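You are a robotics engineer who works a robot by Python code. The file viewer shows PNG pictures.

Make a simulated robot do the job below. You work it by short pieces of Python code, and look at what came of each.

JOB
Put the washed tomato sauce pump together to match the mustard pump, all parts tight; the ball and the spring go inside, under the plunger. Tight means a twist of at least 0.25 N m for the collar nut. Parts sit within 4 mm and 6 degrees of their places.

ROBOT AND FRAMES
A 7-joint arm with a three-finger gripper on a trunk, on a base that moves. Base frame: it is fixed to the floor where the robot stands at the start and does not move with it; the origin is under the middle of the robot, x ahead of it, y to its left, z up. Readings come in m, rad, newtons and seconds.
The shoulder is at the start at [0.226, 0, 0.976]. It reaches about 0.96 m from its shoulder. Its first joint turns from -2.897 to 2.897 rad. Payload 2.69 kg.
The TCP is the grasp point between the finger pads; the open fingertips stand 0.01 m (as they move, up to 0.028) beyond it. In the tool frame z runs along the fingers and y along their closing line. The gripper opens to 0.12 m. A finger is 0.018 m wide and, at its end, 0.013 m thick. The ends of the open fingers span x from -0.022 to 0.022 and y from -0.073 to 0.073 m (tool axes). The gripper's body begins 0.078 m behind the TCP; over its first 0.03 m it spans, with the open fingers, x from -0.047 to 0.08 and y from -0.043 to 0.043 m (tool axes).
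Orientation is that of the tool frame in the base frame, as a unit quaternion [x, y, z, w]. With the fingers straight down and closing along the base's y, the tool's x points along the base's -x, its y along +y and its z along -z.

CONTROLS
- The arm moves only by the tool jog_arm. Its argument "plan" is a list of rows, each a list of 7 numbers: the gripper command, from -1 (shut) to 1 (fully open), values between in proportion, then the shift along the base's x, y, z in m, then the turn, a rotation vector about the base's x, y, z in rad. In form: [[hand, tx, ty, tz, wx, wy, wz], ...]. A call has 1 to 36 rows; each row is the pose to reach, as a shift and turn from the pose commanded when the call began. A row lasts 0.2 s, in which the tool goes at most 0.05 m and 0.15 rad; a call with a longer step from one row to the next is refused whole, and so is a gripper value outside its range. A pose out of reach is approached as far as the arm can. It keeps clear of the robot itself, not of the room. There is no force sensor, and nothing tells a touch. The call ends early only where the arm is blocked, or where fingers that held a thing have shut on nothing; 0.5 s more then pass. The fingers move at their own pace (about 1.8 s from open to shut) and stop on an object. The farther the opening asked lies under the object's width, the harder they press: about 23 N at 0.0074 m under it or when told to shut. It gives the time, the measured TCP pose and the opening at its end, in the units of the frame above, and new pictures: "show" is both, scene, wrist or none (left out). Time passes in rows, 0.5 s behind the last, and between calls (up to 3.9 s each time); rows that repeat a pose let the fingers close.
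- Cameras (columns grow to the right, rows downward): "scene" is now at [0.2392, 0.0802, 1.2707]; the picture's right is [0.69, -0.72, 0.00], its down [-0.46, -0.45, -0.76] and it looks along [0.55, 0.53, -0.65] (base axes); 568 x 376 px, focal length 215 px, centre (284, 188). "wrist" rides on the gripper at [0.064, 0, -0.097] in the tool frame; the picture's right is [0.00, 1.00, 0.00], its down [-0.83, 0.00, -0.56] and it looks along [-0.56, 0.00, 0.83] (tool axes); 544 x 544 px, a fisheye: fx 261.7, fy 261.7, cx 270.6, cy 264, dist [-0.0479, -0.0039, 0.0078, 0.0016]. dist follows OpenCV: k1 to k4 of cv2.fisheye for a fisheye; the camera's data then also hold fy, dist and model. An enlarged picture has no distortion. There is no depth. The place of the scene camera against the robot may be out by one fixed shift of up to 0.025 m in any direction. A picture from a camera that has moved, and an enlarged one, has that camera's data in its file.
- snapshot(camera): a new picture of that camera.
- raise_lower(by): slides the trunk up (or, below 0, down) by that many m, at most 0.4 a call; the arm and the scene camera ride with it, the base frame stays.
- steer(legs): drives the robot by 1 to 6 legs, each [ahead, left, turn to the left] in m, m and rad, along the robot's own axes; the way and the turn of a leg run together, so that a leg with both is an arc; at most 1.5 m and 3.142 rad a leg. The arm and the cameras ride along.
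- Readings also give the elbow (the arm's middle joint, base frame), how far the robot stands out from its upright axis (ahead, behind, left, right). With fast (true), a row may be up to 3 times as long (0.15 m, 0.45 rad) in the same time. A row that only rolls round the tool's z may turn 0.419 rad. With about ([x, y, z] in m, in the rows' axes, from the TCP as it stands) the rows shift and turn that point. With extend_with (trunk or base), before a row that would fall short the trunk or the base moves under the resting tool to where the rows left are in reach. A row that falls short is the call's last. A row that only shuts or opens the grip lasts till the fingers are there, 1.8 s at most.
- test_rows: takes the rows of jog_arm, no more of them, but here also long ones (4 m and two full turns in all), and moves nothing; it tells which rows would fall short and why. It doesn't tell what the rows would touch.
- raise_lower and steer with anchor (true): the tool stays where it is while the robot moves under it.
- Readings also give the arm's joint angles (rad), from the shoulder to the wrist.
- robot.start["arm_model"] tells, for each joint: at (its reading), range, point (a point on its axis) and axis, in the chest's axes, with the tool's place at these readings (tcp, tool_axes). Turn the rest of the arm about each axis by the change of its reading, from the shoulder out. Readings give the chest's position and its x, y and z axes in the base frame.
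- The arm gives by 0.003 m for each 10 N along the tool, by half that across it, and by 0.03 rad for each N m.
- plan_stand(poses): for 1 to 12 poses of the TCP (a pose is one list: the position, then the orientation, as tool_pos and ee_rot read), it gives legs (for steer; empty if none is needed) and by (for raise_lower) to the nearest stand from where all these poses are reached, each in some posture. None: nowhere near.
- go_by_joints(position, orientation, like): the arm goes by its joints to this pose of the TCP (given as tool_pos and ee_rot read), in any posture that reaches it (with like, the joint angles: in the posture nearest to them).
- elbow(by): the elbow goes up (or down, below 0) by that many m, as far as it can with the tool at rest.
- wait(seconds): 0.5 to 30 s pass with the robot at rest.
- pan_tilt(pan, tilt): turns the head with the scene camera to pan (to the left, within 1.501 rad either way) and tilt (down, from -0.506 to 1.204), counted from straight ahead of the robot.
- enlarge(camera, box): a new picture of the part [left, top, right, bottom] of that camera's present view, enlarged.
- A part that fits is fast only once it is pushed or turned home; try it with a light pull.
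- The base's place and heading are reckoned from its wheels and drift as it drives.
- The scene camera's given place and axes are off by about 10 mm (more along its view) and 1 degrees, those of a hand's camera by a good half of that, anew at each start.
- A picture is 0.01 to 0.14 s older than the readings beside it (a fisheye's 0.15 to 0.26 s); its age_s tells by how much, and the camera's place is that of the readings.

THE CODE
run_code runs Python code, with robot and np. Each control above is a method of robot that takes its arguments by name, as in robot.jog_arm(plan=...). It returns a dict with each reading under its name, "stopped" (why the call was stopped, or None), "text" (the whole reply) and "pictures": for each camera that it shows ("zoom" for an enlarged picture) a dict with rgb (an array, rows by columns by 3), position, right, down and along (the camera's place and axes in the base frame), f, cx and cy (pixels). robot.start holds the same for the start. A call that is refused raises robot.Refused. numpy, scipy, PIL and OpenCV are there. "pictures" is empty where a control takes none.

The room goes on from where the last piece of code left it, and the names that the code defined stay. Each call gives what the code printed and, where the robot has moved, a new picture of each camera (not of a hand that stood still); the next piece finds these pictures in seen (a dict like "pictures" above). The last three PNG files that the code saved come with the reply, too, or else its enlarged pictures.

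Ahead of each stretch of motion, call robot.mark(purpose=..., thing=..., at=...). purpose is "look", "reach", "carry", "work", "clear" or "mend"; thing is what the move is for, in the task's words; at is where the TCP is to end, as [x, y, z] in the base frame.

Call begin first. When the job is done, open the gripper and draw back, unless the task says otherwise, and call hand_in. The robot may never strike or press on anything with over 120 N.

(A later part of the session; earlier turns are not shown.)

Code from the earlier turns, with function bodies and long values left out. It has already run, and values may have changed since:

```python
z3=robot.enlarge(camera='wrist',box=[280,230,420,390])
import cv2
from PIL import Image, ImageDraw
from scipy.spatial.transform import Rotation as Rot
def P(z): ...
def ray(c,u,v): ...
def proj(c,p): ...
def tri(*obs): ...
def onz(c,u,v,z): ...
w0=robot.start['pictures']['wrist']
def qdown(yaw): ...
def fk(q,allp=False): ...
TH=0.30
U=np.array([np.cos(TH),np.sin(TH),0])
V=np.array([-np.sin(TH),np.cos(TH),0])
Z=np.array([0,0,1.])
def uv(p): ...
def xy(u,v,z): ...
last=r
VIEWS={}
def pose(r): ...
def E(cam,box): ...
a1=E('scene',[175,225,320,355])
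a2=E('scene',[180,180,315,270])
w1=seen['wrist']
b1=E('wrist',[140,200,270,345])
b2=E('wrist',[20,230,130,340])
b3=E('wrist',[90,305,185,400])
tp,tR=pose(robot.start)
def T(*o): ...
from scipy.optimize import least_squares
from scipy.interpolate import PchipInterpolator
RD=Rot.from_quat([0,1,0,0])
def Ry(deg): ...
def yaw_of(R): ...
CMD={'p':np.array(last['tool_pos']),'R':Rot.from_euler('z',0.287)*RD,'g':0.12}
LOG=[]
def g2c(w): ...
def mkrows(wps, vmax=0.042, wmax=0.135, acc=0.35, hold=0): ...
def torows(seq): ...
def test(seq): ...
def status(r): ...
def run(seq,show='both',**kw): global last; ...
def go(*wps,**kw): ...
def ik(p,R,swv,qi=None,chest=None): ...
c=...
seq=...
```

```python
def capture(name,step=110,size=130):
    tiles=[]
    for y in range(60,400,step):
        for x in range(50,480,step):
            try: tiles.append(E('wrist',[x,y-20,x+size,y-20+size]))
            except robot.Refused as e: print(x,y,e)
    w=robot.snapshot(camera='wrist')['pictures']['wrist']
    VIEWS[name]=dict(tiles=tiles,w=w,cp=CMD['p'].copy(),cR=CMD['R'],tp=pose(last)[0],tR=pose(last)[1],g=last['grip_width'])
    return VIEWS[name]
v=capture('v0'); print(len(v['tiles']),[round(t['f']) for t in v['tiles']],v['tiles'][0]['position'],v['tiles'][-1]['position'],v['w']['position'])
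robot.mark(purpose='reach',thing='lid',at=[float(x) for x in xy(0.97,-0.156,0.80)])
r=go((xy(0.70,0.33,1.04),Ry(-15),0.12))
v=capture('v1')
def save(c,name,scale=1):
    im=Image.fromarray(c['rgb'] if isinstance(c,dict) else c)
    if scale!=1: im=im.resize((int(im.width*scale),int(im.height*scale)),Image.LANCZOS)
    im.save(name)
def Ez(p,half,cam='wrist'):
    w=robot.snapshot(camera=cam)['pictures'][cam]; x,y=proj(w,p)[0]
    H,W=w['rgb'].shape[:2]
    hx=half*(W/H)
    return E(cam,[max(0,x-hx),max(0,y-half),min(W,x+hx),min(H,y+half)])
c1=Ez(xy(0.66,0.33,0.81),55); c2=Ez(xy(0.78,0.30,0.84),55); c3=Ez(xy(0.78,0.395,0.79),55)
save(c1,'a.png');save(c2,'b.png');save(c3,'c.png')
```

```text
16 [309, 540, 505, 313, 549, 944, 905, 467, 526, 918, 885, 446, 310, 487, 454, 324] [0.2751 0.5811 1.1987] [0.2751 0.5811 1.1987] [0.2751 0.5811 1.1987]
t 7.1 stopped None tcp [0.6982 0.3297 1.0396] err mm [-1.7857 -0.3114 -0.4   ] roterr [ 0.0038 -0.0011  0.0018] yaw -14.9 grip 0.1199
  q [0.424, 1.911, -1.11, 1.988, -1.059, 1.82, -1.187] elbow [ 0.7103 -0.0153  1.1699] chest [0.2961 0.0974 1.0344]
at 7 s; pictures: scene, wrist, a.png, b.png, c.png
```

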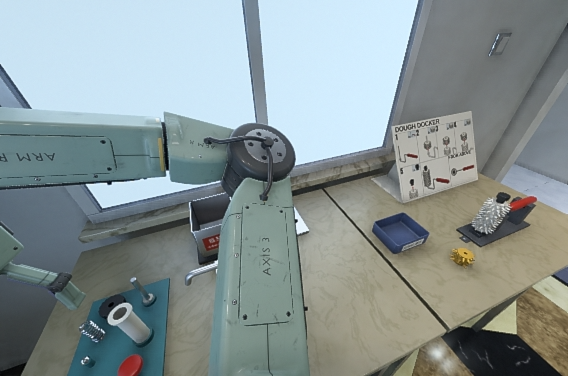

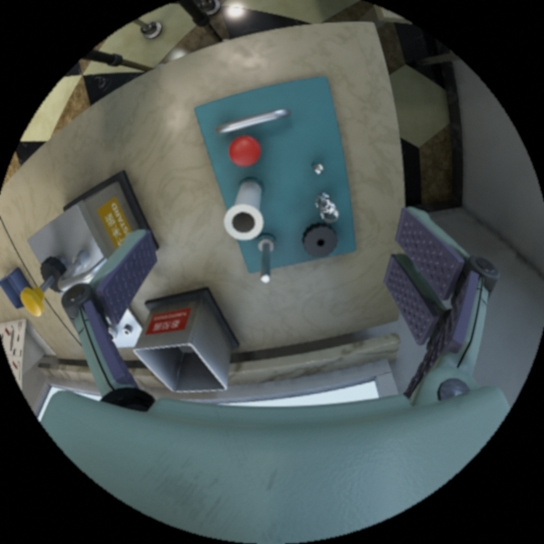

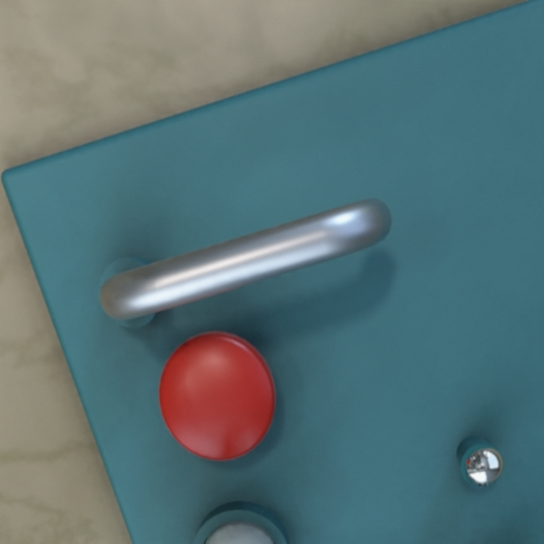

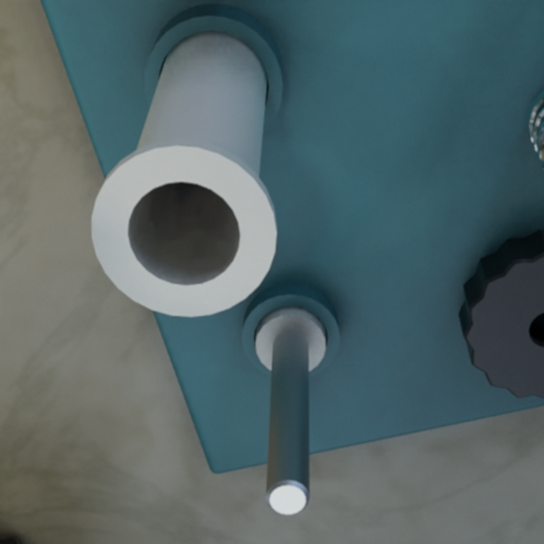

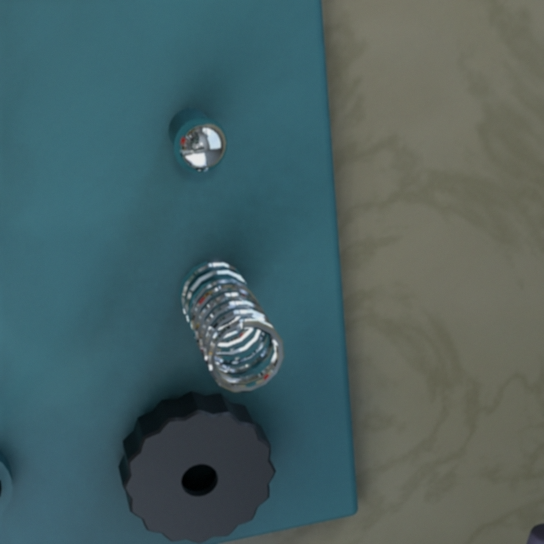

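```python
c4=E('wrist',[125,280,245,400]); c5=E('wrist',[15,230,115,330]); f1=E('wrist',[80,220,180,330]); f2=E('wrist',[370,200,480,350])
VIEWS['v1']['extra']=[c1,c2,c3,c4,c5,f1,f2]; VIEWS['v0']['extra']=[b1,b2,b3]
r=go((xy(0.93,0.11,1.02),Ry(-55),0.12))
v=capture('v2')
d1=Ez(xy(0.99,0.083,0.89),130); d2=Ez(xy(0.97,-0.14,0.78),60); d3=Ez(xy(0.73,0.03,0.93),90)
v['extra']=[d1,d2,d3]
save(d1,'a.png');save(d2,'b.png');save(d3,'c.png')
```

```text
t 9.6 stopped None tcp [0.9285 0.1124 1.0206] err mm [-1.5041  2.4323  0.6   ] roterr [-0.0021  0.004  -0.0019] yaw -55.1 grip 0.1199
  q [0.745, 1.876, -1.319, 1.487, -1.278, 1.838, -1.372] elbow [ 0.666  -0.1131  1.1543] chest [0.2949 0.0983 1.0355]
at 10 s; pictures: scene, wrist, a.png, b.png, c.png
```

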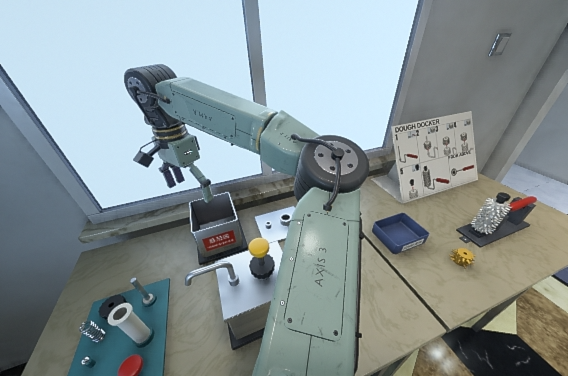

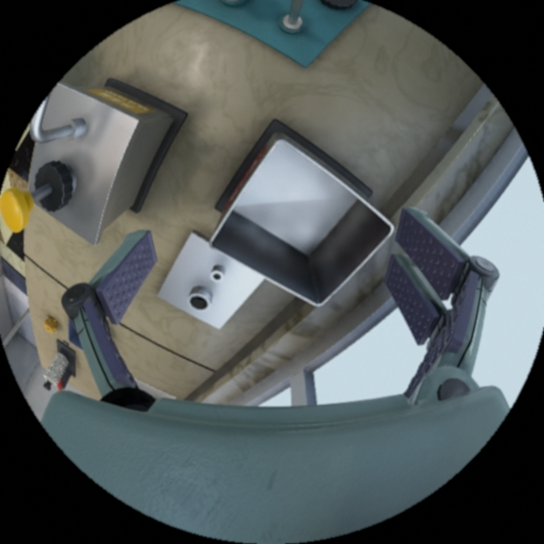

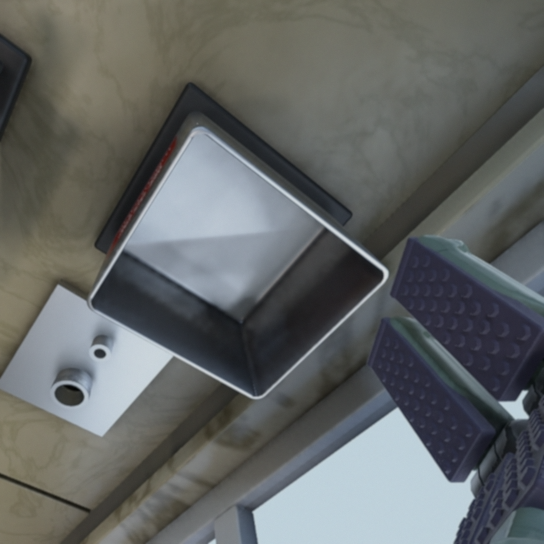

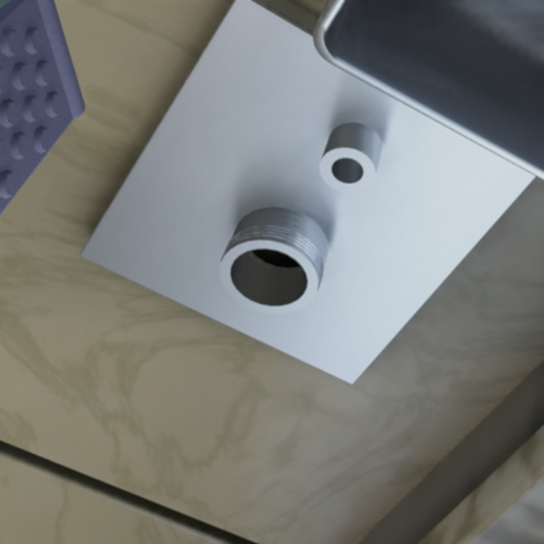

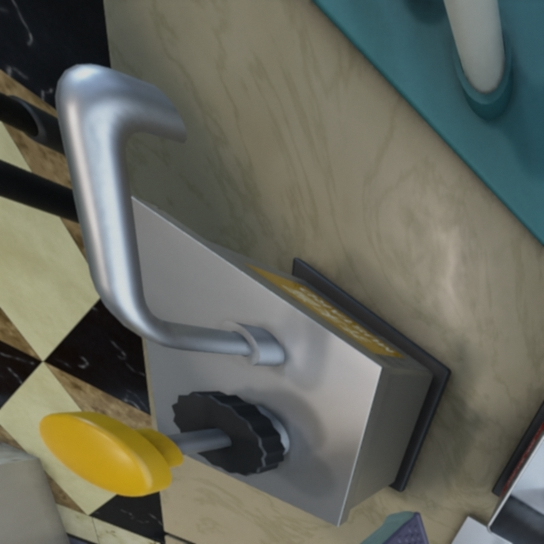

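```python
for p in [(0.92,0.146),(0.92,0.018),(1.06,0.146),(1.06,0.018),(0.99,0.146),(0.99,0.018),(0.92,0.08),(1.06,0.08)]:
    VIEWS['v2']['extra'].append(Ez(xy(*p,0.89),42))
VIEWS['v2']['extra']+= [Ez(xy(0.725,-0.003,0.93),35),Ez(xy(0.725,-0.003,0.98),30),Ez(xy(0.725,0.06,0.93),35)]
def given(v):
    w=v['w']; M=np.array([w['right'],w['down'],w['along']]).T
    return np.array(w['position']),Rot.from_matrix(M)
def campose(v): return v.get('pose',given(v))
def sample(v,q):
    # q: (H,W,3) directions in camera frame
    w=v['w']; r=np.hypot(q[...,0],q[...,1])+1e-12; th=np.arctan2(r,q[...,2]); k=w['dist']
    td=th*(1+k[0]*th**2+k[1]*th**4+k[2]*th**6+k[3]*th**8)
    out=cv2.remap(w['rgb'],(w['cx']+w['f']*td*q[...,0]/r-0.5).astype('f4'),(w['cy']+w['fy']*td*q[...,1]/r-0.5).astype('f4'),cv2.INTER_CUBIC)
    zz=np.where(q[...,2]>1e-6,q[...,2],1e-6); x=q[...,0]/zz;y=q[...,1]/zz
    for t in sorted(v['tiles']+v.get('extra',[]),key=lambda t:t['f']):
        mx=np.clip(t['cx']+t['f']*x-0.5,-1e4,1e4).astype('f4');my=np.clip(t['cy']+t['f']*y-0.5,-1e4,1e4).astype('f4')
        H,W=t['rgb'].shape[:2]; m=(mx>2)&(mx<W-3)&(my>2)&(my<H-3)
        if m.any(): out[m]=cv2.remap(t['rgb'],mx,my,cv2.INTER_CUBIC)[m]
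    return out
def ortho(v,z,u0,u1,v0,v1,res,ps=None):
    # picture: columns along +v, rows along +u (like the wrist camera at yaw 0)
    p,R=ps or campose(v)
    uu,vv=np.meshgrid(np.arange(u0,u1,res),np.arange(v0,v1,res),indexing='ij')
    X=uu[...,None]*U+vv[...,None]*V+z*Z-p
    return sample(v,X@R.as_matrix())
ims=[ortho(VIEWS[k],0.755,0.48,1.14,-0.38,0.56,0.001) for k in ('v0','v1','v2')]
for i,n in zip(ims,'abc'): save(i,n+'.png')
for k,v in VIEWS.items():
    p,R=given(v); print(k,v['tR'].inv().apply(p-v['tp']),(v['tR'].inv()*R).as_rotvec(),v['cR'].inv().apply(p-v['cp']),(v['cR'].inv()*R).as_rotvec())
```

```text
v0 [ 0.0639  0.0011 -0.0947] [-0.4623 -0.4609  1.5154] [ 0.0639  0.0011 -0.0947] [-0.4623 -0.4609  1.5155]
v1 [ 0.0637  0.0004 -0.0953] [-0.4617 -0.4611  1.5129] [ 0.0654 -0.0008 -0.0949] [-0.4652 -0.4577  1.5123]
v2 [ 0.0634  0.     -0.0934] [-0.4632 -0.4629  1.5169] [ 0.0662  0.0007 -0.094 ] [-0.4589 -0.4663  1.5176]
at 10 s; pictures: a.png, b.png, c.png
```

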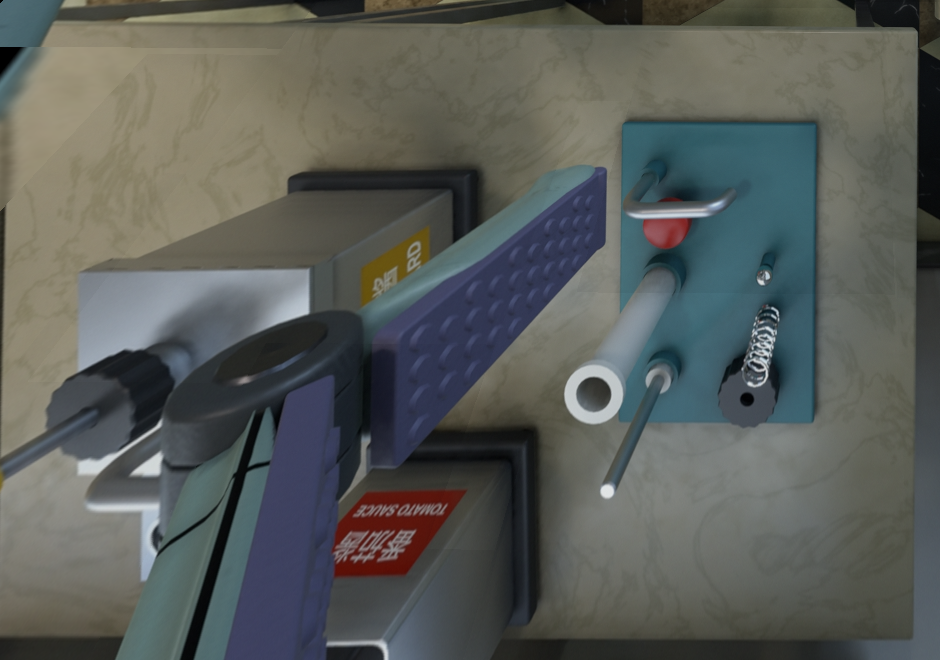

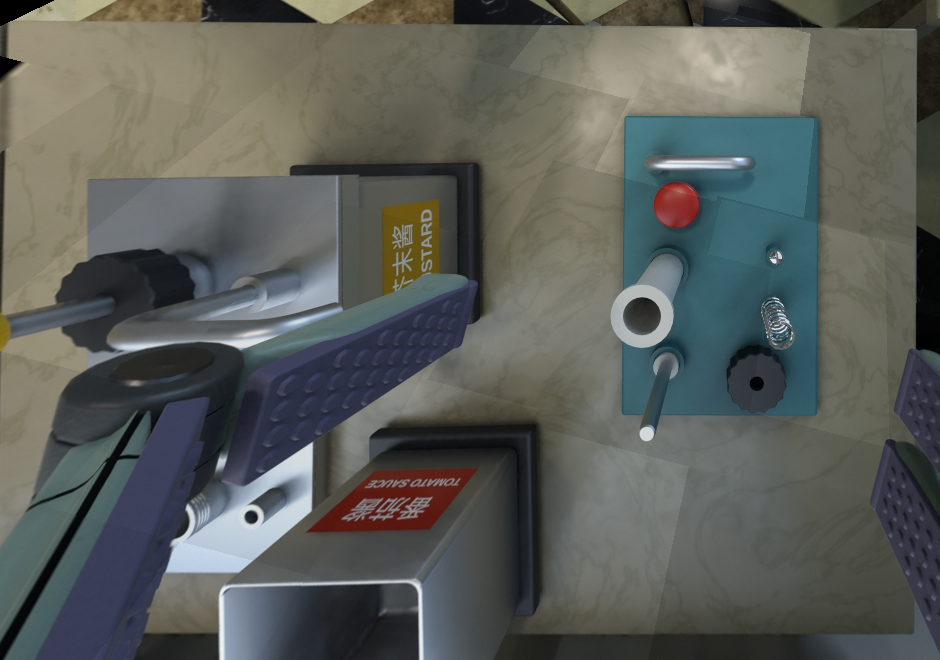

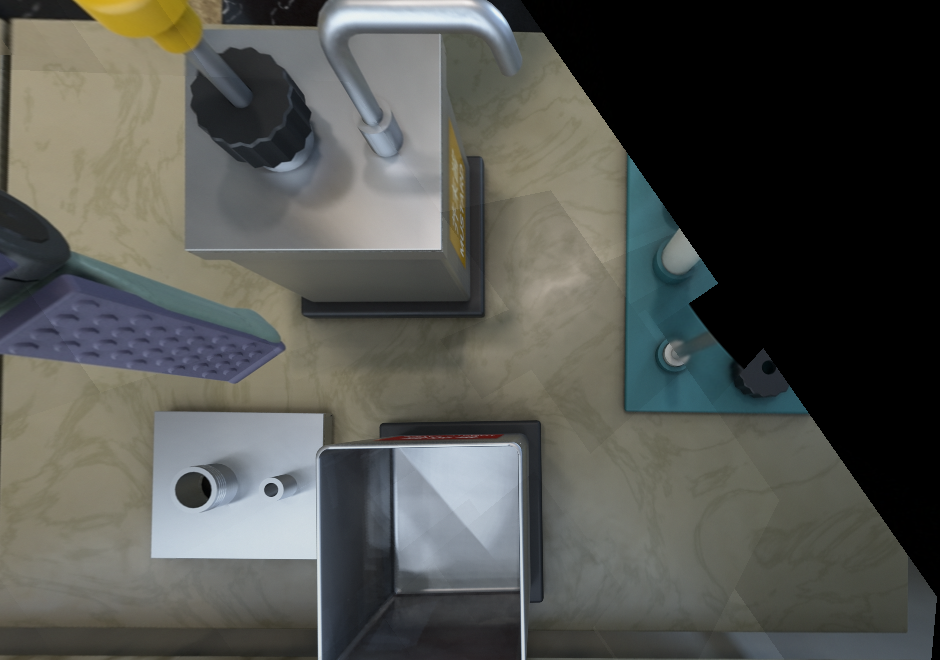

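```python
r=go((xy(0.955,-0.07,0.97),Ry(-78),0.09),(xy(0.962,-0.15,0.875),Ry(-90),0.072))
v=capture('v3')
v['extra']=[Ez(xy(0.962,-0.15,0.795),45),Ez(xy(0.962,-0.085,0.79),40),E('wrist',[150,190,250,290]),E('wrist',[310,180,410,290])]
save(ortho(v,0.755,0.48,1.14,-0.38,0.56,0.001),'a.png'); save(v['extra'][0],'b.png')
```

```text
t 12.2 stopped None tcp [ 0.9617 -0.1479  0.8728] err mm [-0.2588  2.0794 -2.2   ] roterr [0.0032 0.0024 0.001 ] yaw -89.9 grip 0.072
  q [1.031, 1.674, -1.51, 1.267, -1.485, 1.662, -1.342] elbow [ 0.607  -0.1986  1.0724] chest [0.295  0.0983 1.0355]
at 12 s; pictures: scene, wrist, a.png, b.png
```

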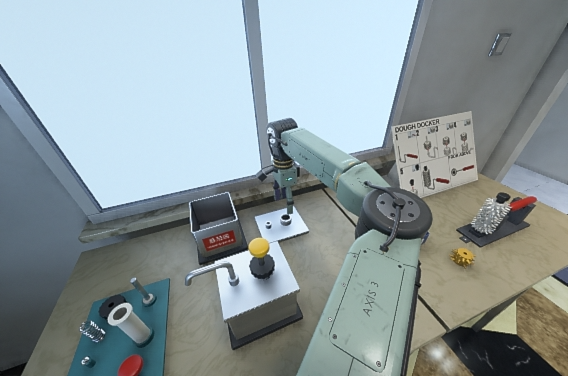

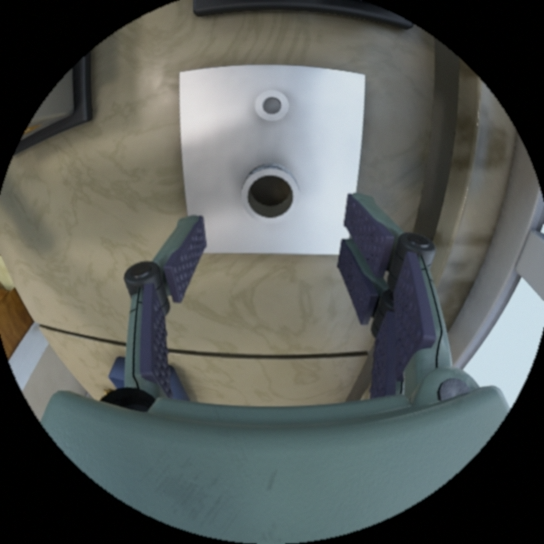

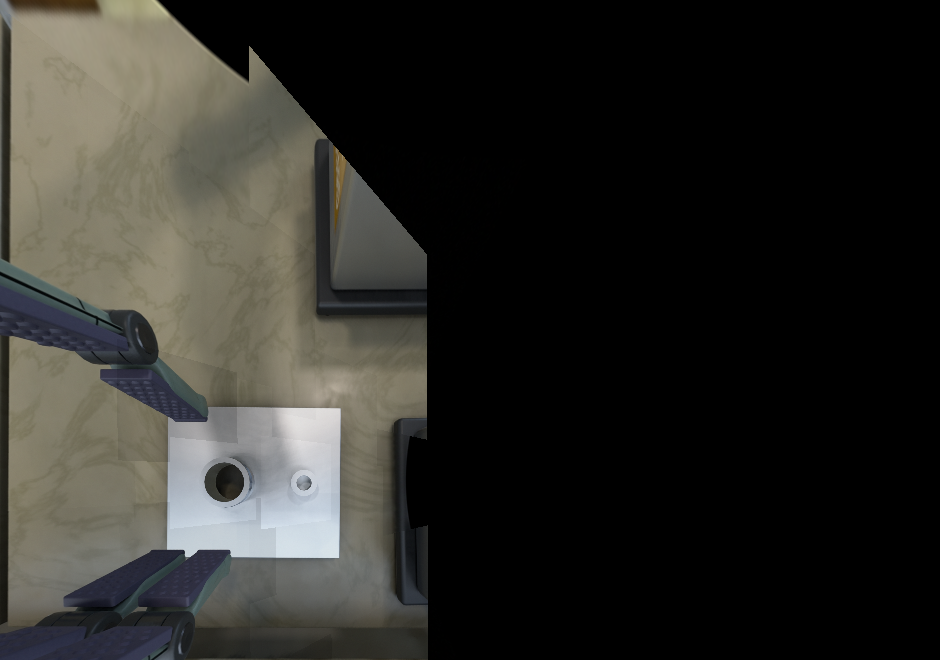

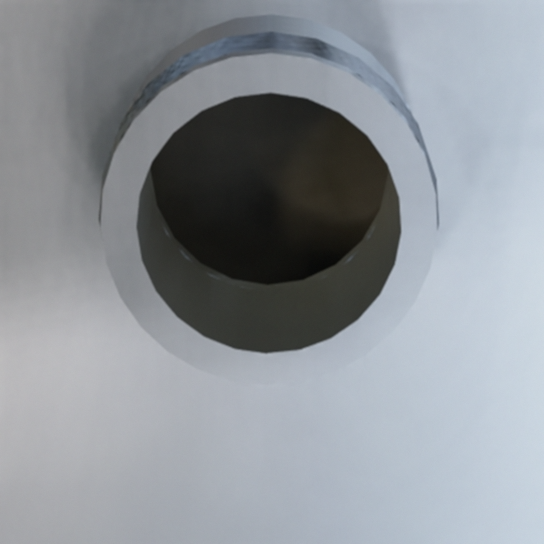

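```python
ZT=0.755
GR=(0.51,1.10,-0.36,0.53,0.001)
def bp(im):
    g=np.log(cv2.cvtColor(im,cv2.COLOR_RGB2GRAY).astype('f4')*0.5+im[...,2].astype('f4')*0.5+5)
    d=cv2.GaussianBlur(g,(0,0),1.1)-cv2.GaussianBlur(g,(0,0),4)
    f=cv2.GaussianBlur(im,(0,0),1.5).astype('f4'); s=f.sum(2)+1
    ok=(s>90)&(f[...,0]/s>0.315)&(f[...,0]/s<0.43)&(f[...,2]/s<0.335)&(f[...,2]/s>0.2)&(np.abs(d)<0.07)
    return np.clip(d,-0.03,0.03),ok
def matchviews(a,b,S=12,h=16,step=16,thr=0.62):
    va,vb=VIEWS[a],VIEWS[b]
    (A,oa),(B,ob)=va['bp'],vb['bp']; out=[]
    for i in range(h+S,A.shape[0]-h-S,step):
        for j in range(h+S,A.shape[1]-h-S,step):
            if oa[i-h:i+h+1,j-h:j+h+1].mean()<0.995 or ob[i-h:i+h+1,j-h:j+h+1].mean()<0.98: continue
            c=cv2.matchTemplate(B[i-h-S:i+h+S+1,j-h-S:j+h+S+1],A[i-h:i+h+1,j-h:j+h+1],cv2.TM_CCOEFF_NORMED)
            y,x=np.unravel_index(c.argmax(),c.shape)
            if c[y,x]<thr or min(x,y)<1 or max(x,y)>2*S-1: continue
            dy=0.5*(c[y-1,x]-c[y+1,x])/(c[y-1,x]-2*c[y,x]+c[y+1,x]);dx=0.5*(c[y,x-1]-c[y,x+1])/(c[y,x-1]-2*c[y,x]+c[y,x+1])
            Xa=xy(GR[0]+i*GR[4],GR[2]+j*GR[4],va['bpz']);Xb=xy(GR[0]+(i+y-S+dy)*GR[4],GR[2]+(j+x-S+dx)*GR[4],vb['bpz'])
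            out.append(np.r_[va['bppose'][1].inv().apply(Xa-va['bppose'][0]),vb['bppose'][1].inv().apply(Xb-vb['bppose'][0])])
    return np.array(out)
def prep(k):
    v=VIEWS[k]; v['bppose']=campose(v); v['bpz']=ZT; v['bp']=bp(ortho(v,ZT,*GR))
XN_t=np.array([0.0635,0.0002,-0.0947]); XN_R=Rot.from_rotvec([-0.4624,-0.4616,1.5151])
HE={'t':XN_t.copy(),'R':XN_R}
def tcpmeas(v):
    p,R=given(v); R2=R*XN_R.inv(); p2=p-R2.apply(XN_t)
    return (p2+v['tp'])/2,Rot.from_rotvec((R2*v['tR'].inv()).as_rotvec()/2)*v['tR']
MATCH={}
def bundle(keys,verbose=True):
    global ZT
    base=[campose(VIEWS[k]) for k in keys]; tm=[tcpmeas(VIEWS[k]) for k in keys]; idx={k:i for i,k in enumerate(keys)}
    prs=[(idx[a],idx[b],m) for (a,b),m in MATCH.items() if a in idx and b in idx and len(m)>=5]
    def un(x): return [(base[i][0]+x[7+6*i:10+6*i],Rot.from_rotvec(x[10+6*i:13+6*i])*base[i][1]) for i in range(len(keys))]
    def f(x,parts=False):
        C=un(x); z=x[0]; t=XN_t+x[1:4]; Rx=Rot.from_rotvec(x[4:7])*XN_R; res=[];pri=[x[1:4]/0.004,x[4:7]/0.01]
        for i,j,m in prs:
            da=C[i][1].apply(m[:,:3]);db=C[j][1].apply(m[:,3:])
            e=(C[i][0]+da*((z-C[i][0][2])/da[:,2:]))-(C[j][0]+db*((z-C[j][0][2])/db[:,2:]))
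            e=e[:,:2]/0.0003; n2=(e**2).sum(1,keepdims=True)+1e-9
            res.append(e*0.3 if parts else (e*np.sqrt(np.log1p(n2)/n2)).ravel())
        for (p,R),(tp,tR) in zip(C,tm):
            Rt=R*Rx.inv(); pri+= [(p-Rt.apply(t)-tp)/0.0007,(Rt*tR.inv()).as_rotvec()/0.0015]
        if parts: return res,pri
        return np.concatenate(res+pri)
    x0=np.r_[ZT,HE['t']-XN_t,(HE['R']*XN_R.inv()).as_rotvec(),np.zeros(6*len(keys))]
    s=least_squares(f,x0,x_scale=0.001,max_nfev=60); x=s.x
    ZT=x[0];HE['t']=XN_t+x[1:4];HE['R']=Rot.from_rotvec(x[4:7])*XN_R
    for k,c in zip(keys,un(x)): VIEWS[k]['pose']=c
    res,pri=f(x,True); sd=np.sqrt(np.diag(np.linalg.inv(s.jac.T@s.jac)))
    print('ZT %.4f'%ZT,'t',HE['t'],'dR',x[4:7],'sd',sd[:7])
    if verbose:
        print([(keys[i],keys[j],len(m),round(float(np.median(np.linalg.norm(e,axis=1))),2)) for (i,j,m),e in zip(prs,res)])
        for i,k in enumerate(keys): print(k,(pri[2+2*i]*0.7).round(2),(pri[3+2*i]*1.5).round(2))
keys=['v0','v1','v2','v3']
import itertools,time
for S in (15,5):
    t0=time.time()
    for k in keys: prep(k)
    for a,b in itertools.combinations(keys,2): MATCH[(a,b)]=matchviews(a,b,S=S)
    bundle(keys); print(time.time()-t0)
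```

```text
ZT 0.7607 t [ 0.0578 -0.0059 -0.0948] dR [-0.0015  0.0105  0.0031] sd [0.0042 0.0024 0.0018 0.004  0.0008 0.0008 0.0046]
[('v0', 'v1', 342, 0.24), ('v0', 'v2', 218, 0.32), ('v0', 'v3', 110, 0.3), ('v1', 'v2', 222, 0.35), ('v1', 'v3', 66, 0.43), ('v2', 'v3', 155, 0.28)]
v0 [-0.13 -0.63 -0.43] [ 1.73 -2.28 -0.92]
v1 [ 0.81  0.64 -0.28] [ 0.79 -1.02 -0.34]
v2 [-0.65  0.38 -0.17] [1.12 3.98 3.45]
v3 [-0.02 -0.42  0.88] [ 0.19  0.14 -2.22]
1.525033712387085
ZT 0.7606 t [ 0.0582 -0.0046 -0.0956] dR [-0.0016  0.0106  0.002 ] sd [0.0042 0.0024 0.0018 0.004  0.0008 0.0008 0.0047]
[('v0', 'v1', 383, 0.15), ('v0', 'v2', 229, 0.17), ('v0', 'v3', 121, 0.17), ('v1', 'v2', 229, 0.16), ('v1', 'v3', 72, 0.18), ('v2', 'v3', 169, 0.15)]
v0 [-0.29 -0.57 -0.21] [ 1.66 -2.32 -0.99]
v1 [ 0.95  0.59 -0.21] [ 0.74 -1.09 -0.33]
v2 [-0.63  0.38 -0.16] [0.95 3.85 3.48]
v3 [-0.03 -0.39  0.61] [ 0.53  0.08 -2.19]
1.2603094577789307
at 12 s; pictures: none, as the robot has not moved
```

```python
g1=E('wrist',[160,205,220,310]); g2=E('wrist',[325,185,400,330])
save(g1,'a.png',2);save(g2,'b.png',2)
save(np.hstack([f1['rgb'],f2['rgb']]),'c.png',1.5)
```

```text
at 12 s; pictures: a.png, b.png, c.png
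```

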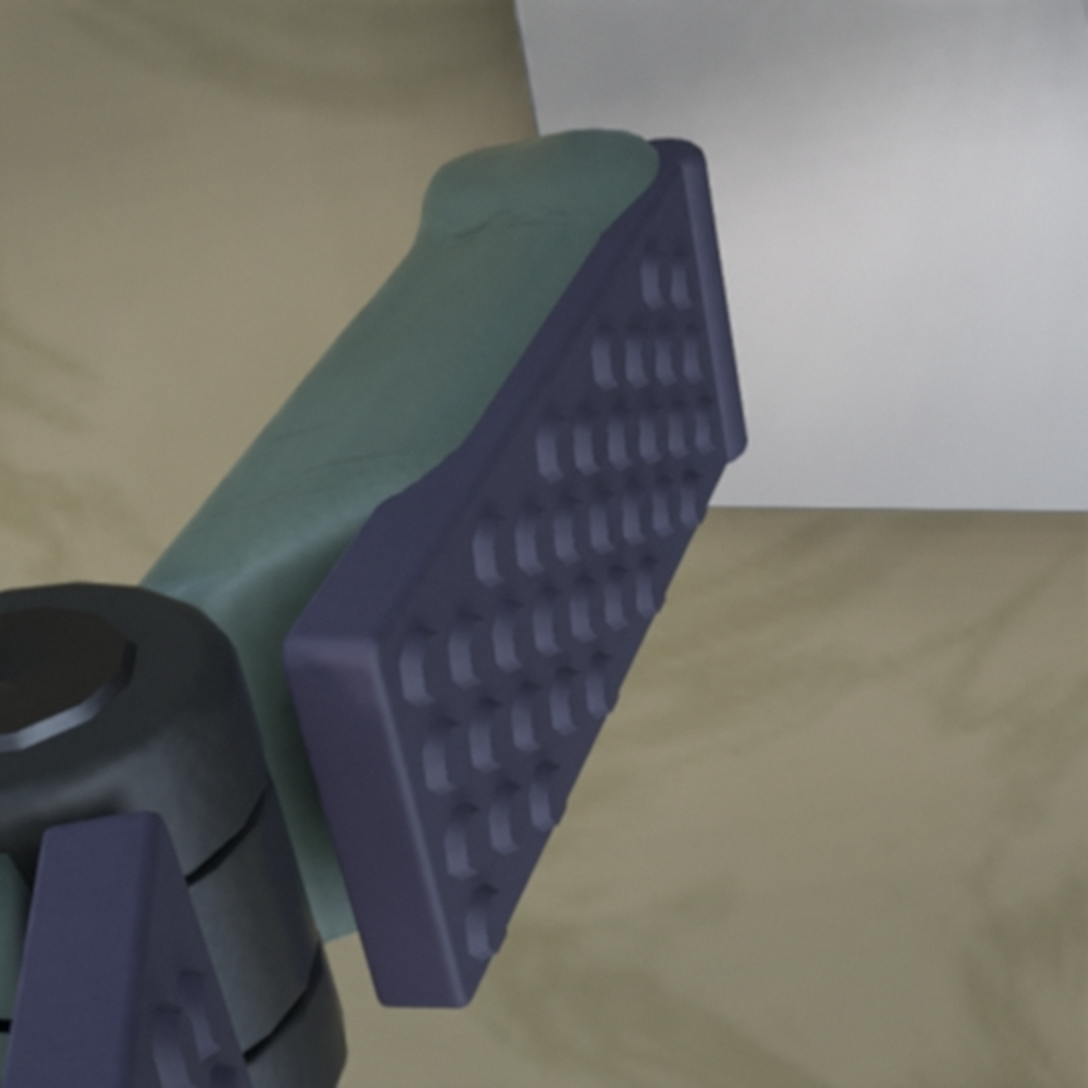

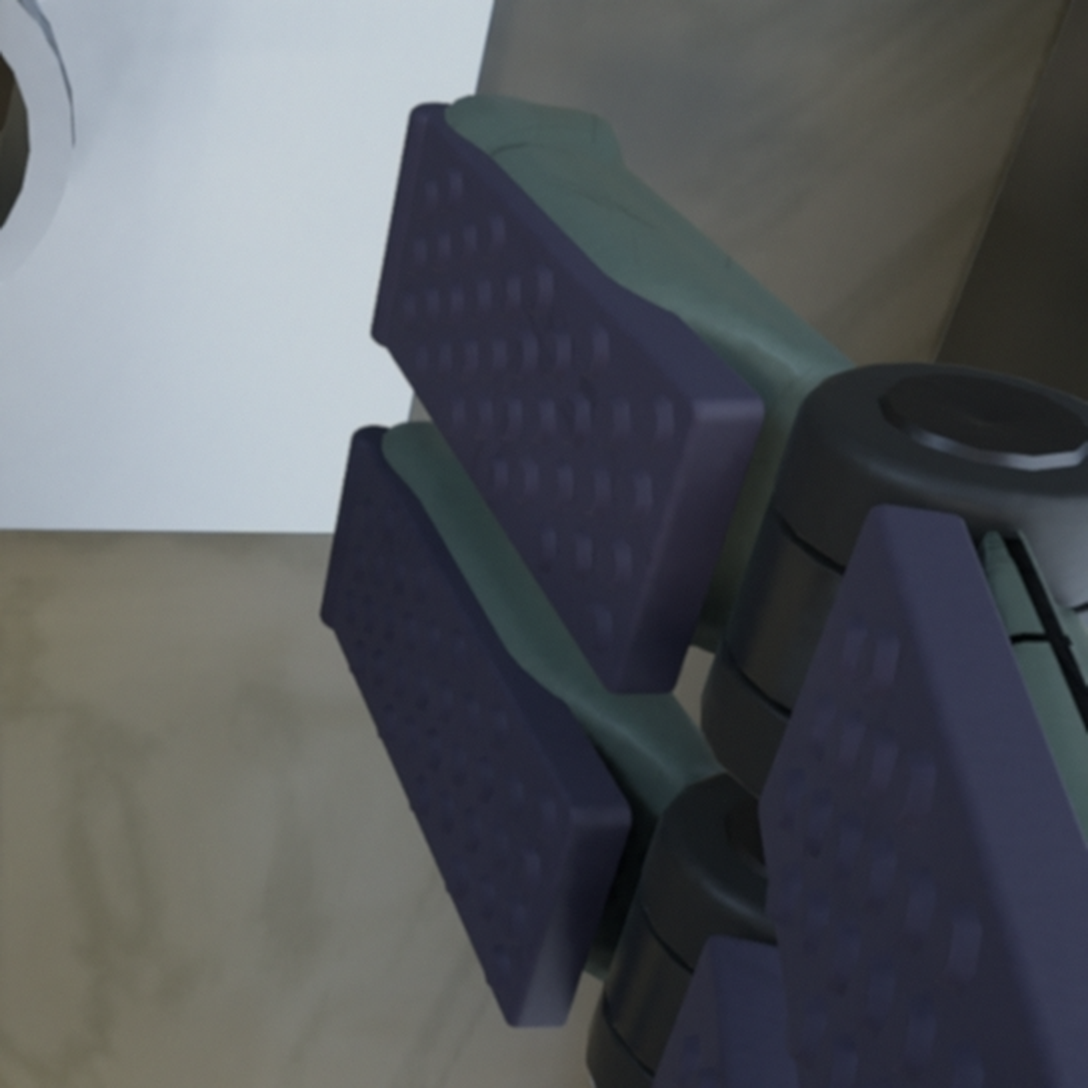

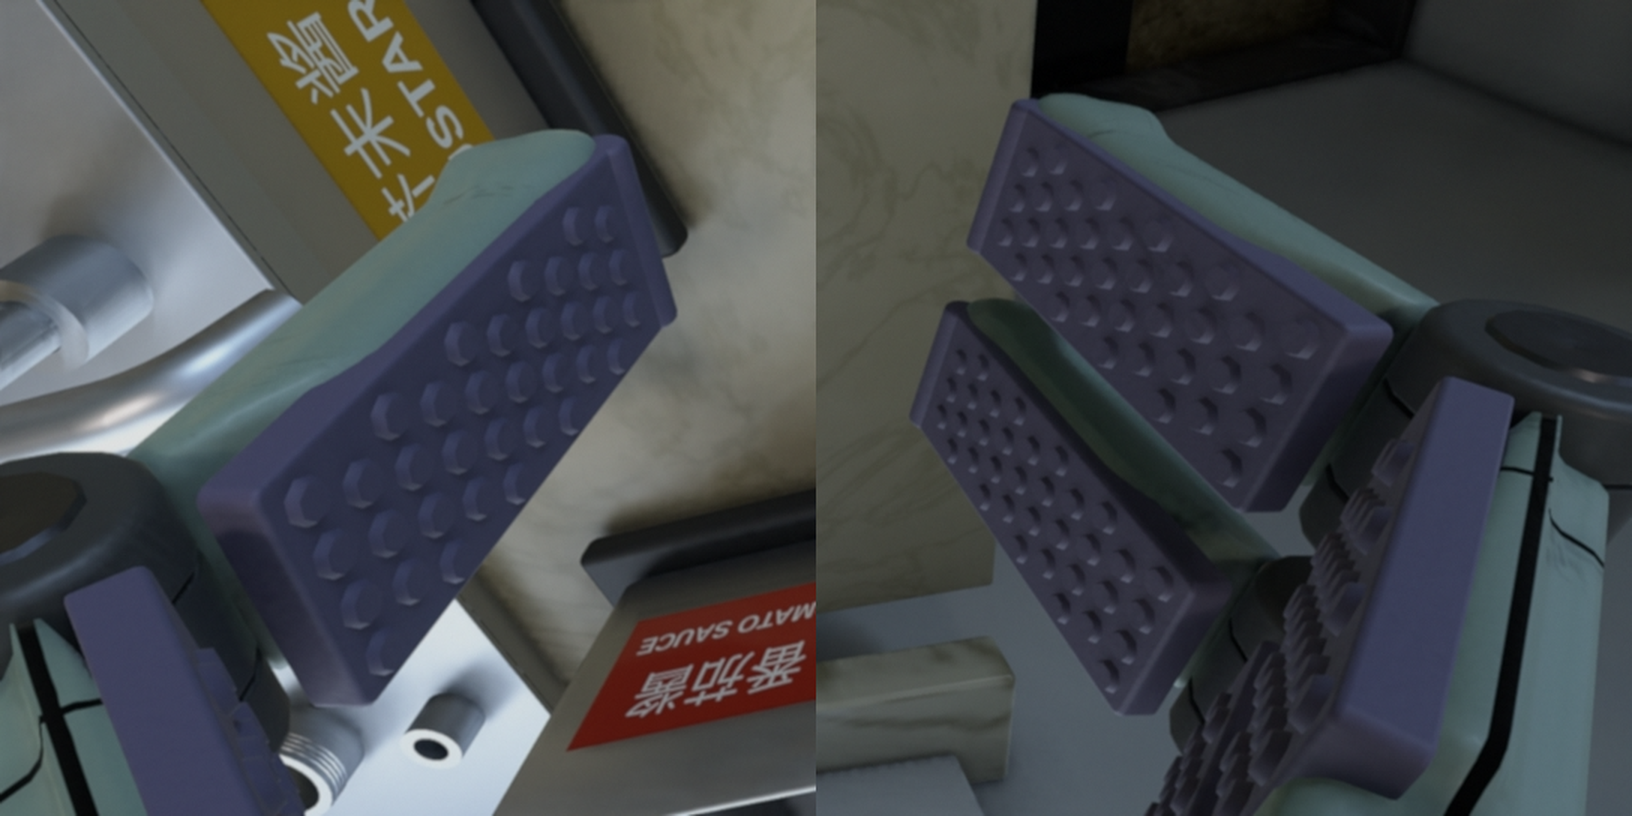

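```python
def cdir(t,x,y): 
    d=np.array([(x-t['cx'])/t['f'],(y-t['cy'])/t['f'],1]); return d/np.linalg.norm(d)
obs=[]
def add(t,s,off,oi,side,cen,rear,near,far):
    obs.append((cdir(t,(near[0]-off)/s,near[1]/s),oi,side,cen,rear,1)); obs.append((cdir(t,(far[0]-off)/s,far[1]/s),oi,side,cen,rear,-1))
add(g1,2,0,1,-1,0,0,(704,145),(748,447));add(g1,2,0,1,-1,0,1,(375,640),(470,1005))
add(g2,2,0,1,1,1,0,(411,106),(370,337));add(g2,2,0,1,1,-1,0,(353,430),(319,618));add(g2,2,0,1,1,1,1,(695,403),(612,692));add(g2,2,0,1,1,-1,1,(572,810),(509,1025))
add(f1,1.5,0,0,-1,0,0,(627,139),(678,315));add(f1,1.5,0,0,-1,0,1,(255,492),(378,702))
add(f2,1.5,816,0,1,1,0,(1013,101),(966,244));add(f2,1.5,816,0,1,-1,0,(946,304),(908,417));add(f2,1.5,816,0,1,1,1,(1352,328),(1240,511));add(f2,1.5,816,0,1,-1,1,(1201,590),(1118,715))
Wd=[0.1199,0.072]
def f(x,freeR):
    t=x[:3];a,c,L,dy,z1_,w0_=x[3:9];Rx=Rot.from_rotvec(x[9:12])*HE['R'];res=[]
    for d,oi,side,cen,rear,s in obs:
        X=np.array([cen*c+s*a,side*(Wd[oi]/2+w0_+rear*dy),[0.010,z1_][oi]-rear*L])
        res.append(np.cross(Rx.apply(d),X-t)*1000)
    return np.concatenate(res+[x[9:12]*(1 if freeR else 1e4),[w0_*300]])
for fr in (0,1):
    s=least_squares(f,np.r_[HE['t'],0.009,0.013,0.04,0.001,0.022,0,0,0,0],args=(fr,),x_scale=0.001); print(s.x,np.sqrt((s.fun**2).mean()))
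```

```text
[ 0.0591 -0.0022 -0.0955  0.0088  0.013   0.0461  0.0018  0.0252  0.
  0.     -0.     -0.    ] 0.11682386344920492
[ 0.059  -0.0025 -0.0954  0.0088  0.013   0.046   0.0018  0.0251 -0.
 -0.0009 -0.0005 -0.0028] 0.10396240744723888
at 12 s; pictures: none, as the robot has not moved
```

```python
import inspect
TF=np.array([0.0591,-0.0023,-0.0955]); RF=Rot.from_rotvec([0,0,-0.001])*HE['R']
def bundle(keys,verbose=True,free=None):
    global ZT
    base=[campose(VIEWS[k]) for k in keys]; tm=[tcpmeas(VIEWS[k]) for k in keys]; idx={k:i for i,k in enumerate(keys)}
    prs=[(idx[a],idx[b],m[::max(1,len(m)//120)]) for (a,b),m in MATCH.items() if a in idx and b in idx and len(m)>=5]
    def un(x): return [(base[i][0]+x[7+6*i:10+6*i],Rot.from_rotvec(x[10+6*i:13+6*i])*base[i][1]) for i in range(len(keys))]
    def f(x,parts=False):
        C=un(x); z=x[0]; t=TF+x[1:4]; Rx=Rot.from_rotvec(x[4:7])*RF; res=[];pri=[x[1:4]/0.0003,x[4:7]/0.002]
        for i,j,m in prs:
            da=C[i][1].apply(m[:,:3]);db=C[j][1].apply(m[:,3:])
            e=(C[i][0]+da*((z-C[i][0][2])/da[:,2:]))-(C[j][0]+db*((z-C[j][0][2])/db[:,2:]))
            e=e[:,:2]/0.0003; n2=(e**2).sum(1,keepdims=True)+1e-9
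            res.append(e*0.3 if parts else (e*np.sqrt(np.log1p(n2)/n2)).ravel())
        for (p,R),(tp,tR) in zip(C,tm):
            Rt=R*Rx.inv(); pri+= [(p-Rt.apply(t)-tp)/0.0007,(Rt*tR.inv()).as_rotvec()/0.002]
        if parts: return res,pri
        return np.concatenate(res+pri)
    x0=np.r_[ZT,HE['t']-TF,(HE['R']*RF.inv()).as_rotvec(),np.zeros(6*len(keys))]
    sel=np.arange(len(x0)) if free is None else np.concatenate([np.arange(7+6*idx[k],13+6*idx[k]) for k in free])
    def full(y): x=x0.copy();x[sel]=y;return x
    s=least_squares(lambda y:f(full(y)),x0[sel],x_scale=0.001,max_nfev=60); x=full(s.x)
    ZT=x[0];HE['t']=TF+x[1:4];HE['R']=Rot.from_rotvec(x[4:7])*RF
    for k,c in zip(keys,un(x)): VIEWS[k]['pose']=c
    res,pri=f(x,True)
    if verbose:
        print('ZT %.4f'%ZT,'t',HE['t'],'dR',x[4:7])
        print([(keys[i],keys[j],len(m),round(float(np.median(np.linalg.norm(e,axis=1))),2)) for (i,j,m),e in zip(prs,res)])
        for i,k in enumerate(keys): print(k,(pri[2+2*i]*0.7).round(2),(pri[3+2*i]*2).round(2))
    return [(keys[i],keys[j],len(m),round(float(np.median(np.linalg.norm(e,axis=1))),2)) for (i,j,m),e in zip(prs,res)]
bundle(keys)
def truetcp(k):
    p,R=campose(VIEWS[k]); Rt=R*HE['R'].inv(); return p-Rt.apply(HE['t']),Rt
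def report(k):
    p,R=truetcp(k); v=VIEWS[k]; print(k,'true tcp',uv(p),'yaw %.2f'%yaw_of(R),'true-cmd mm',(uv(p-v['cp'])*1000).round(2),'rot mrad',(uv((R*v['cR'].inv()).as_rotvec())*1000).round(1))
for k in keys: report(k)
def circ(k,c,r,win=0.0025,sign=0,arc=(0,360),it=3):
    # c=(u,v,z); fit circle edge in plane z as seen from view k
    v=VIEWS[k];p,R=campose(v);c=np.array(c,float)
    for n in range(it):
        an=np.radians(np.linspace(*arc,120,endpoint=False)); rr=r+np.linspace(-win,win,81)
        uu=c[0]+np.cos(an)[:,None]*rr; vv=c[1]+np.sin(an)[:,None]*rr
        im=sample(v,(uu[...,None]*U+vv[...,None]*V+c[2]*Z-p)@R.as_matrix()).astype('f4')
        im=cv2.GaussianBlur(im,(0,0),sigmaX=max(1,0.00012/(2*win/80)),sigmaY=0.5); g=np.gradient(im,axis=1)
        s=np.linalg.norm(g,axis=2) if sign==0 else sign*g.sum(2)
        j=s[:,3:-3].argmax(1)+3; pts=np.stack([uu[np.arange(120),j],vv[np.arange(120),j]],1)
        o=least_squares(lambda x:(np.linalg.norm(pts-x[:2],axis=1)-x[2])*1000,[c[0],c[1],r],loss='cauchy',f_scale=0.4 if n==0 else 0.15,x_scale=0.001)
        c[:2]=o.x[:2];r=o.x[2];win=max(win*0.55,0.0008)
    return c,r,float(np.median(np.abs(o.fun)))
def circ3(ks,c,r,verbose=True,**kw):
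    c=np.array(c,float)
    for n in range(2):
        fs=[circ(k,c,r,**kw) for k in ks]
        def f(x):
            out=[]
            for k,(ci,ri,e) in zip(ks,fs):
                p=uv(campose(VIEWS[k])[0]); s=(p[2]-x[2])/(p[2]-ci[2]); out+=list((p+(ci-p)*s)[:2]-x[:2])+[ri*s-x[3]]
            return np.array(out)*1000
        o=least_squares(f,[*c,r],x_scale=0.001); c=o.x[:3];r=o.x[3]
    if verbose: print('c',c,'D %.2f'%(r*2000),'res',o.fun.round(2),'fit',[round(f_[2],2) for f_ in fs])
    return c,r
def look(ks,c,half,name='a.png',circles=(),n=500,grid=0.01):
    ims=[]
    for k in ks:
        res=2*half/n; im=ortho(VIEWS[k],c[2],c[0]-half,c[0]+half-res/2,c[1]-half,c[1]+half-res/2,res).copy()
        cv2.drawMarker(im,(n//2,n//2),(255,0,0),cv2.MARKER_CROSS,14,1)
        for r in circles:
            for a in np.radians(np.arange(0,360,10)): cv2.circle(im,(int(round(n/2+r/res*np.cos(a))),int(round(n/2+r/res*np.sin(a)))),1,(255,255,0),-1)
        cv2.putText(im,k,(5,18),0,0.6,(255,0,0),2); ims.append(im)
    save(np.hstack(ims),name)
look(['v2','v3'],(0.962,-0.15,0.80),0.035,'a.png',[0.016,0.022])
look(['v2','v3'],(0.962,-0.13,0.775),0.1,'b.png')
look(['v0','v1','v2'],(0.99,0.083,0.89),0.1,'c.png')
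```

```text
ZT 0.7591 t [ 0.059  -0.0024 -0.0955] dR [ 0.      0.     -0.0004]
[('v0', 'v1', 128, 0.17), ('v0', 'v2', 229, 0.16), ('v0', 'v3', 121, 0.17), ('v1', 'v2', 229, 0.16), ('v1', 'v3', 72, 0.18), ('v2', 'v3', 169, 0.16)]
v0 [-0.43 -0.5   0.16] [ 1.73 -2.32 -0.81]
v1 [ 1.3   0.51 -0.1 ] [ 0.8  -1.13 -0.18]
v2 [-0.58  0.29 -0.12] [0.98 3.83 3.64]
v3 [-0.28 -0.29  0.07] [ 0.54  0.09 -2.06]
v0 true tcp [0.4976 0.472  1.1041] yaw -0.80 true-cmd mm [-0.78  0.13  0.14] rot mrad [ 1.2 -2.5 -1. ]
v1 true tcp [0.6995 0.33   1.0398] yaw -14.85 true-cmd mm [-0.5  -0.03 -0.21] rot mrad [ 3.9 -2.   2.7]
v2 true tcp [0.928  0.1127 1.0199] yaw -54.96 true-cmd mm [-2.03  2.73 -0.15] rot mrad [-0.4  6.9  0.7]
v3 true tcp [ 0.9613 -0.1473  0.8732] yaw -90.11 true-cmd mm [-0.68  2.75 -1.77] rot mrad [ 4.3  2.  -1.8]
at 12 s; pictures: a.png, b.png, c.png
```

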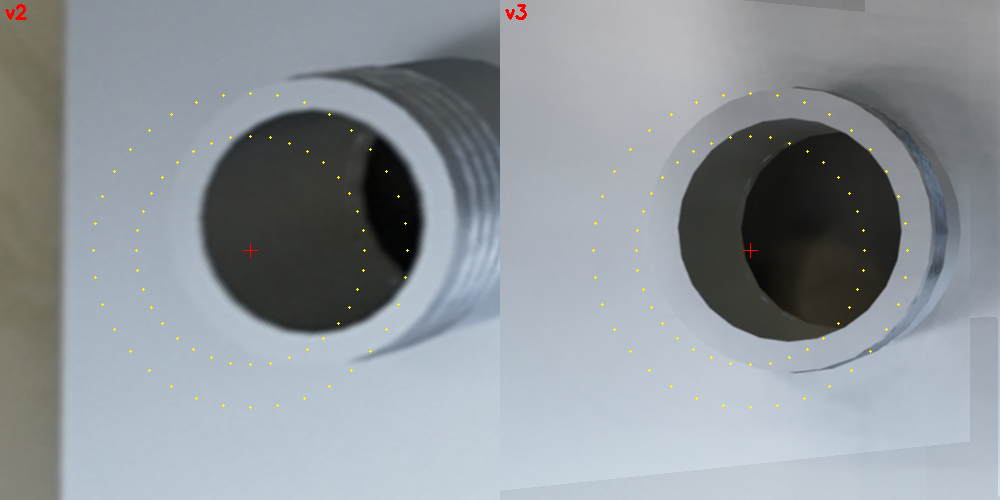

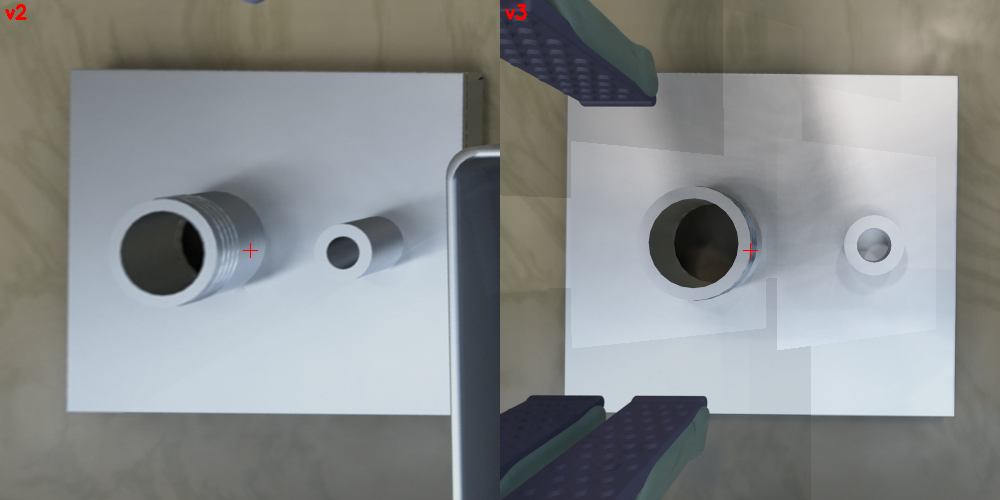

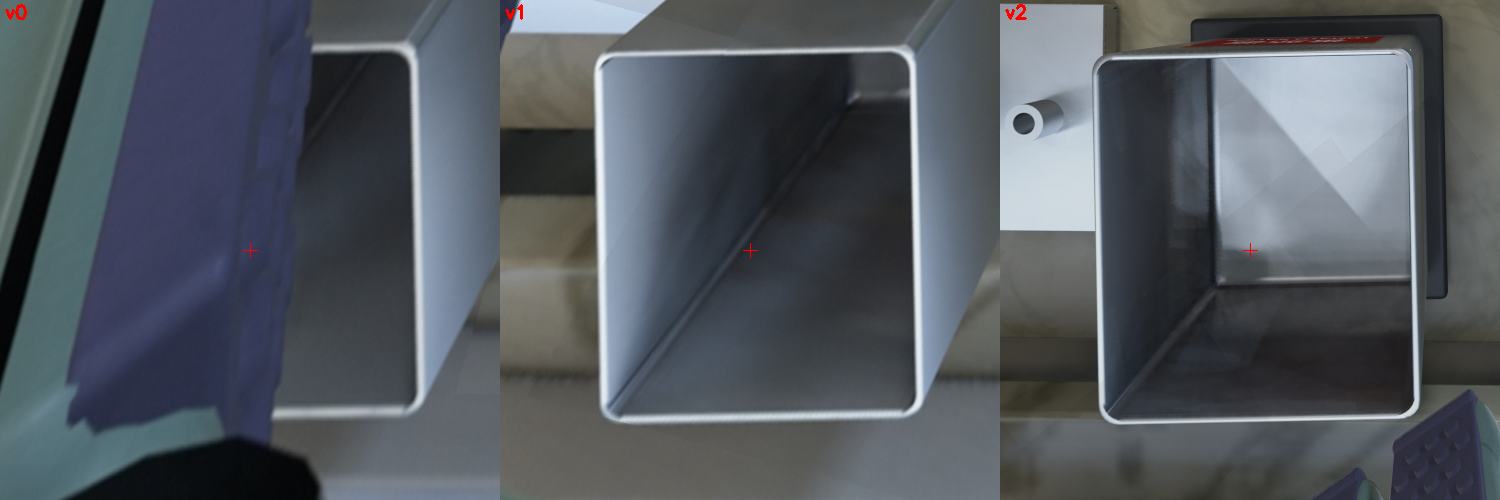

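```python
def rect(k,c,hu,hv,ang,win=0.003,mode='edge',sign=0,sides=(0,1,2,3),frac=0.85):
    v=VIEWS[k];p,R=campose(v);x=np.array([c[0],c[1],hu,hv,np.radians(ang)]);z=c[2]
    for n in range(3):
        pts=[]
        for s in sides:
            a=x[4]+s*np.pi/2;nn=np.array([np.cos(a),np.sin(a)]);tt=np.array([-nn[1],nn[0]]);h,l=(x[2],x[3]) if s%2==0 else (x[3],x[2])
            G=x[:2]+np.linspace(-l*frac,l*frac,50)[:,None,None]*tt+(h+np.linspace(-win,win,81))[None,:,None]*nn
            im=sample(v,(G[...,:1]*U+G[...,1:]*V+z*Z-p)@R.as_matrix()).astype('f4')
            if mode=='edge':
                g=np.gradient(cv2.GaussianBlur(im,(0,0),sigmaX=2,sigmaY=0.5),axis=1); sc=np.linalg.norm(g,axis=2) if sign==0 else sign*g.sum(2)
            j=sc[:,3:-3].argmax(1)+3; pts.append((s,G[np.arange(50),j]))
        xo=x.copy()
        def f(x): return np.concatenate([((q-x[:2])@[np.cos(x[4]+s*np.pi/2),np.sin(x[4]+s*np.pi/2)]-x[2+s%2])*1000 for s,q in pts]+[(x[2:4]-xo[2:4])*100])
        o=least_squares(f,x,loss='cauchy',f_scale=0.5 if n==0 else 0.2,x_scale=[.001,.001,.001,.001,.01]);x=o.x;win=max(win*0.6,0.0012)
    return np.array([x[0],x[1],z]),x[2],x[3],np.degrees(x[4]),float(np.median(np.abs(o.fun)))
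def rect3(ks,c,hu,hv,ang,**kw):
    for n in range(2):
        fs=[rect(k,c,hu,hv,ang,**kw) for k in ks]
        def f(x):
            out=[]
            for k,(ci,a,b,an,e) in zip(ks,fs):
                p=uv(campose(VIEWS[k])[0]); s=(p[2]-x[2])/(p[2]-ci[2]); out+=list((p+(ci-p)*s)[:2]-x[:2])+[a*s-x[3],b*s-x[4]]
            return np.array(out)*1000
        o=least_squares(f,[*c,hu,hv],x_scale=0.001);c=o.x[:3];hu,hv=o.x[3:];ang=np.mean([f_[3] for f_ in fs])
    print('c',c,'size',2*hu,2*hv,'ang',[round(f_[3],2) for f_ in fs],'res',o.fun.round(2),[round(f_[4],2) for f_ in fs]); return c,hu,hv,ang
neck0,rn=circ3(['v2','v3'],(0.959,-0.1455,0.797),0.0157,sign=1)
sock0,rs=circ3(['v2','v3'],(0.960,-0.0815,0.792),0.006,sign=1)
lid0=rect3(['v2','v3'],(0.9595,-0.1255,0.774),0.068,0.078,-0.5,sign=-1)
jar=rect3(['v1','v2'],(0.985,0.086,0.888),0.072,0.062,1.2,sign=1)
look(['v0','v1'],(0.731,0.296,0.885),0.035,'a.png',[0.012,0.021])
look(['v0','v1'],(0.83,0.293,0.865),0.025,'b.png',[0.005])
look(['v0','v1','v2'],(0.85,0.378,0.785),0.04,'c.png',[0.005,0.028])
```

```text
c [ 0.9591 -0.1462  0.7948] D 31.88 res [-0.05 -0.01 -0.09  0.05  0.01  0.09] fit [0.08, 0.02]
c [ 0.9598 -0.0812  0.7908] D 12.55 res [-0.09 -0.02 -0.05  0.09  0.02  0.05] fit [0.02, 0.02]
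c [ 0.9592 -0.1261  0.7733] size 0.13743554280011624 0.15705313014642028 ang [np.float64(-0.56), np.float64(-0.62)] res [-0.17 -0.02  0.04 -0.14  0.17  0.02 -0.04  0.14] [0.1, 0.03]
c [0.9851 0.0849 0.8886] size 0.14472206021589412 0.12405697534132293 ang [np.float64(1.06), np.float64(1.18)] res [ 0.04  0.07 -0.14 -0.16 -0.04 -0.07  0.14  0.16] [0.14, 0.04]
at 12 s; pictures: a.png, b.png, c.png
```

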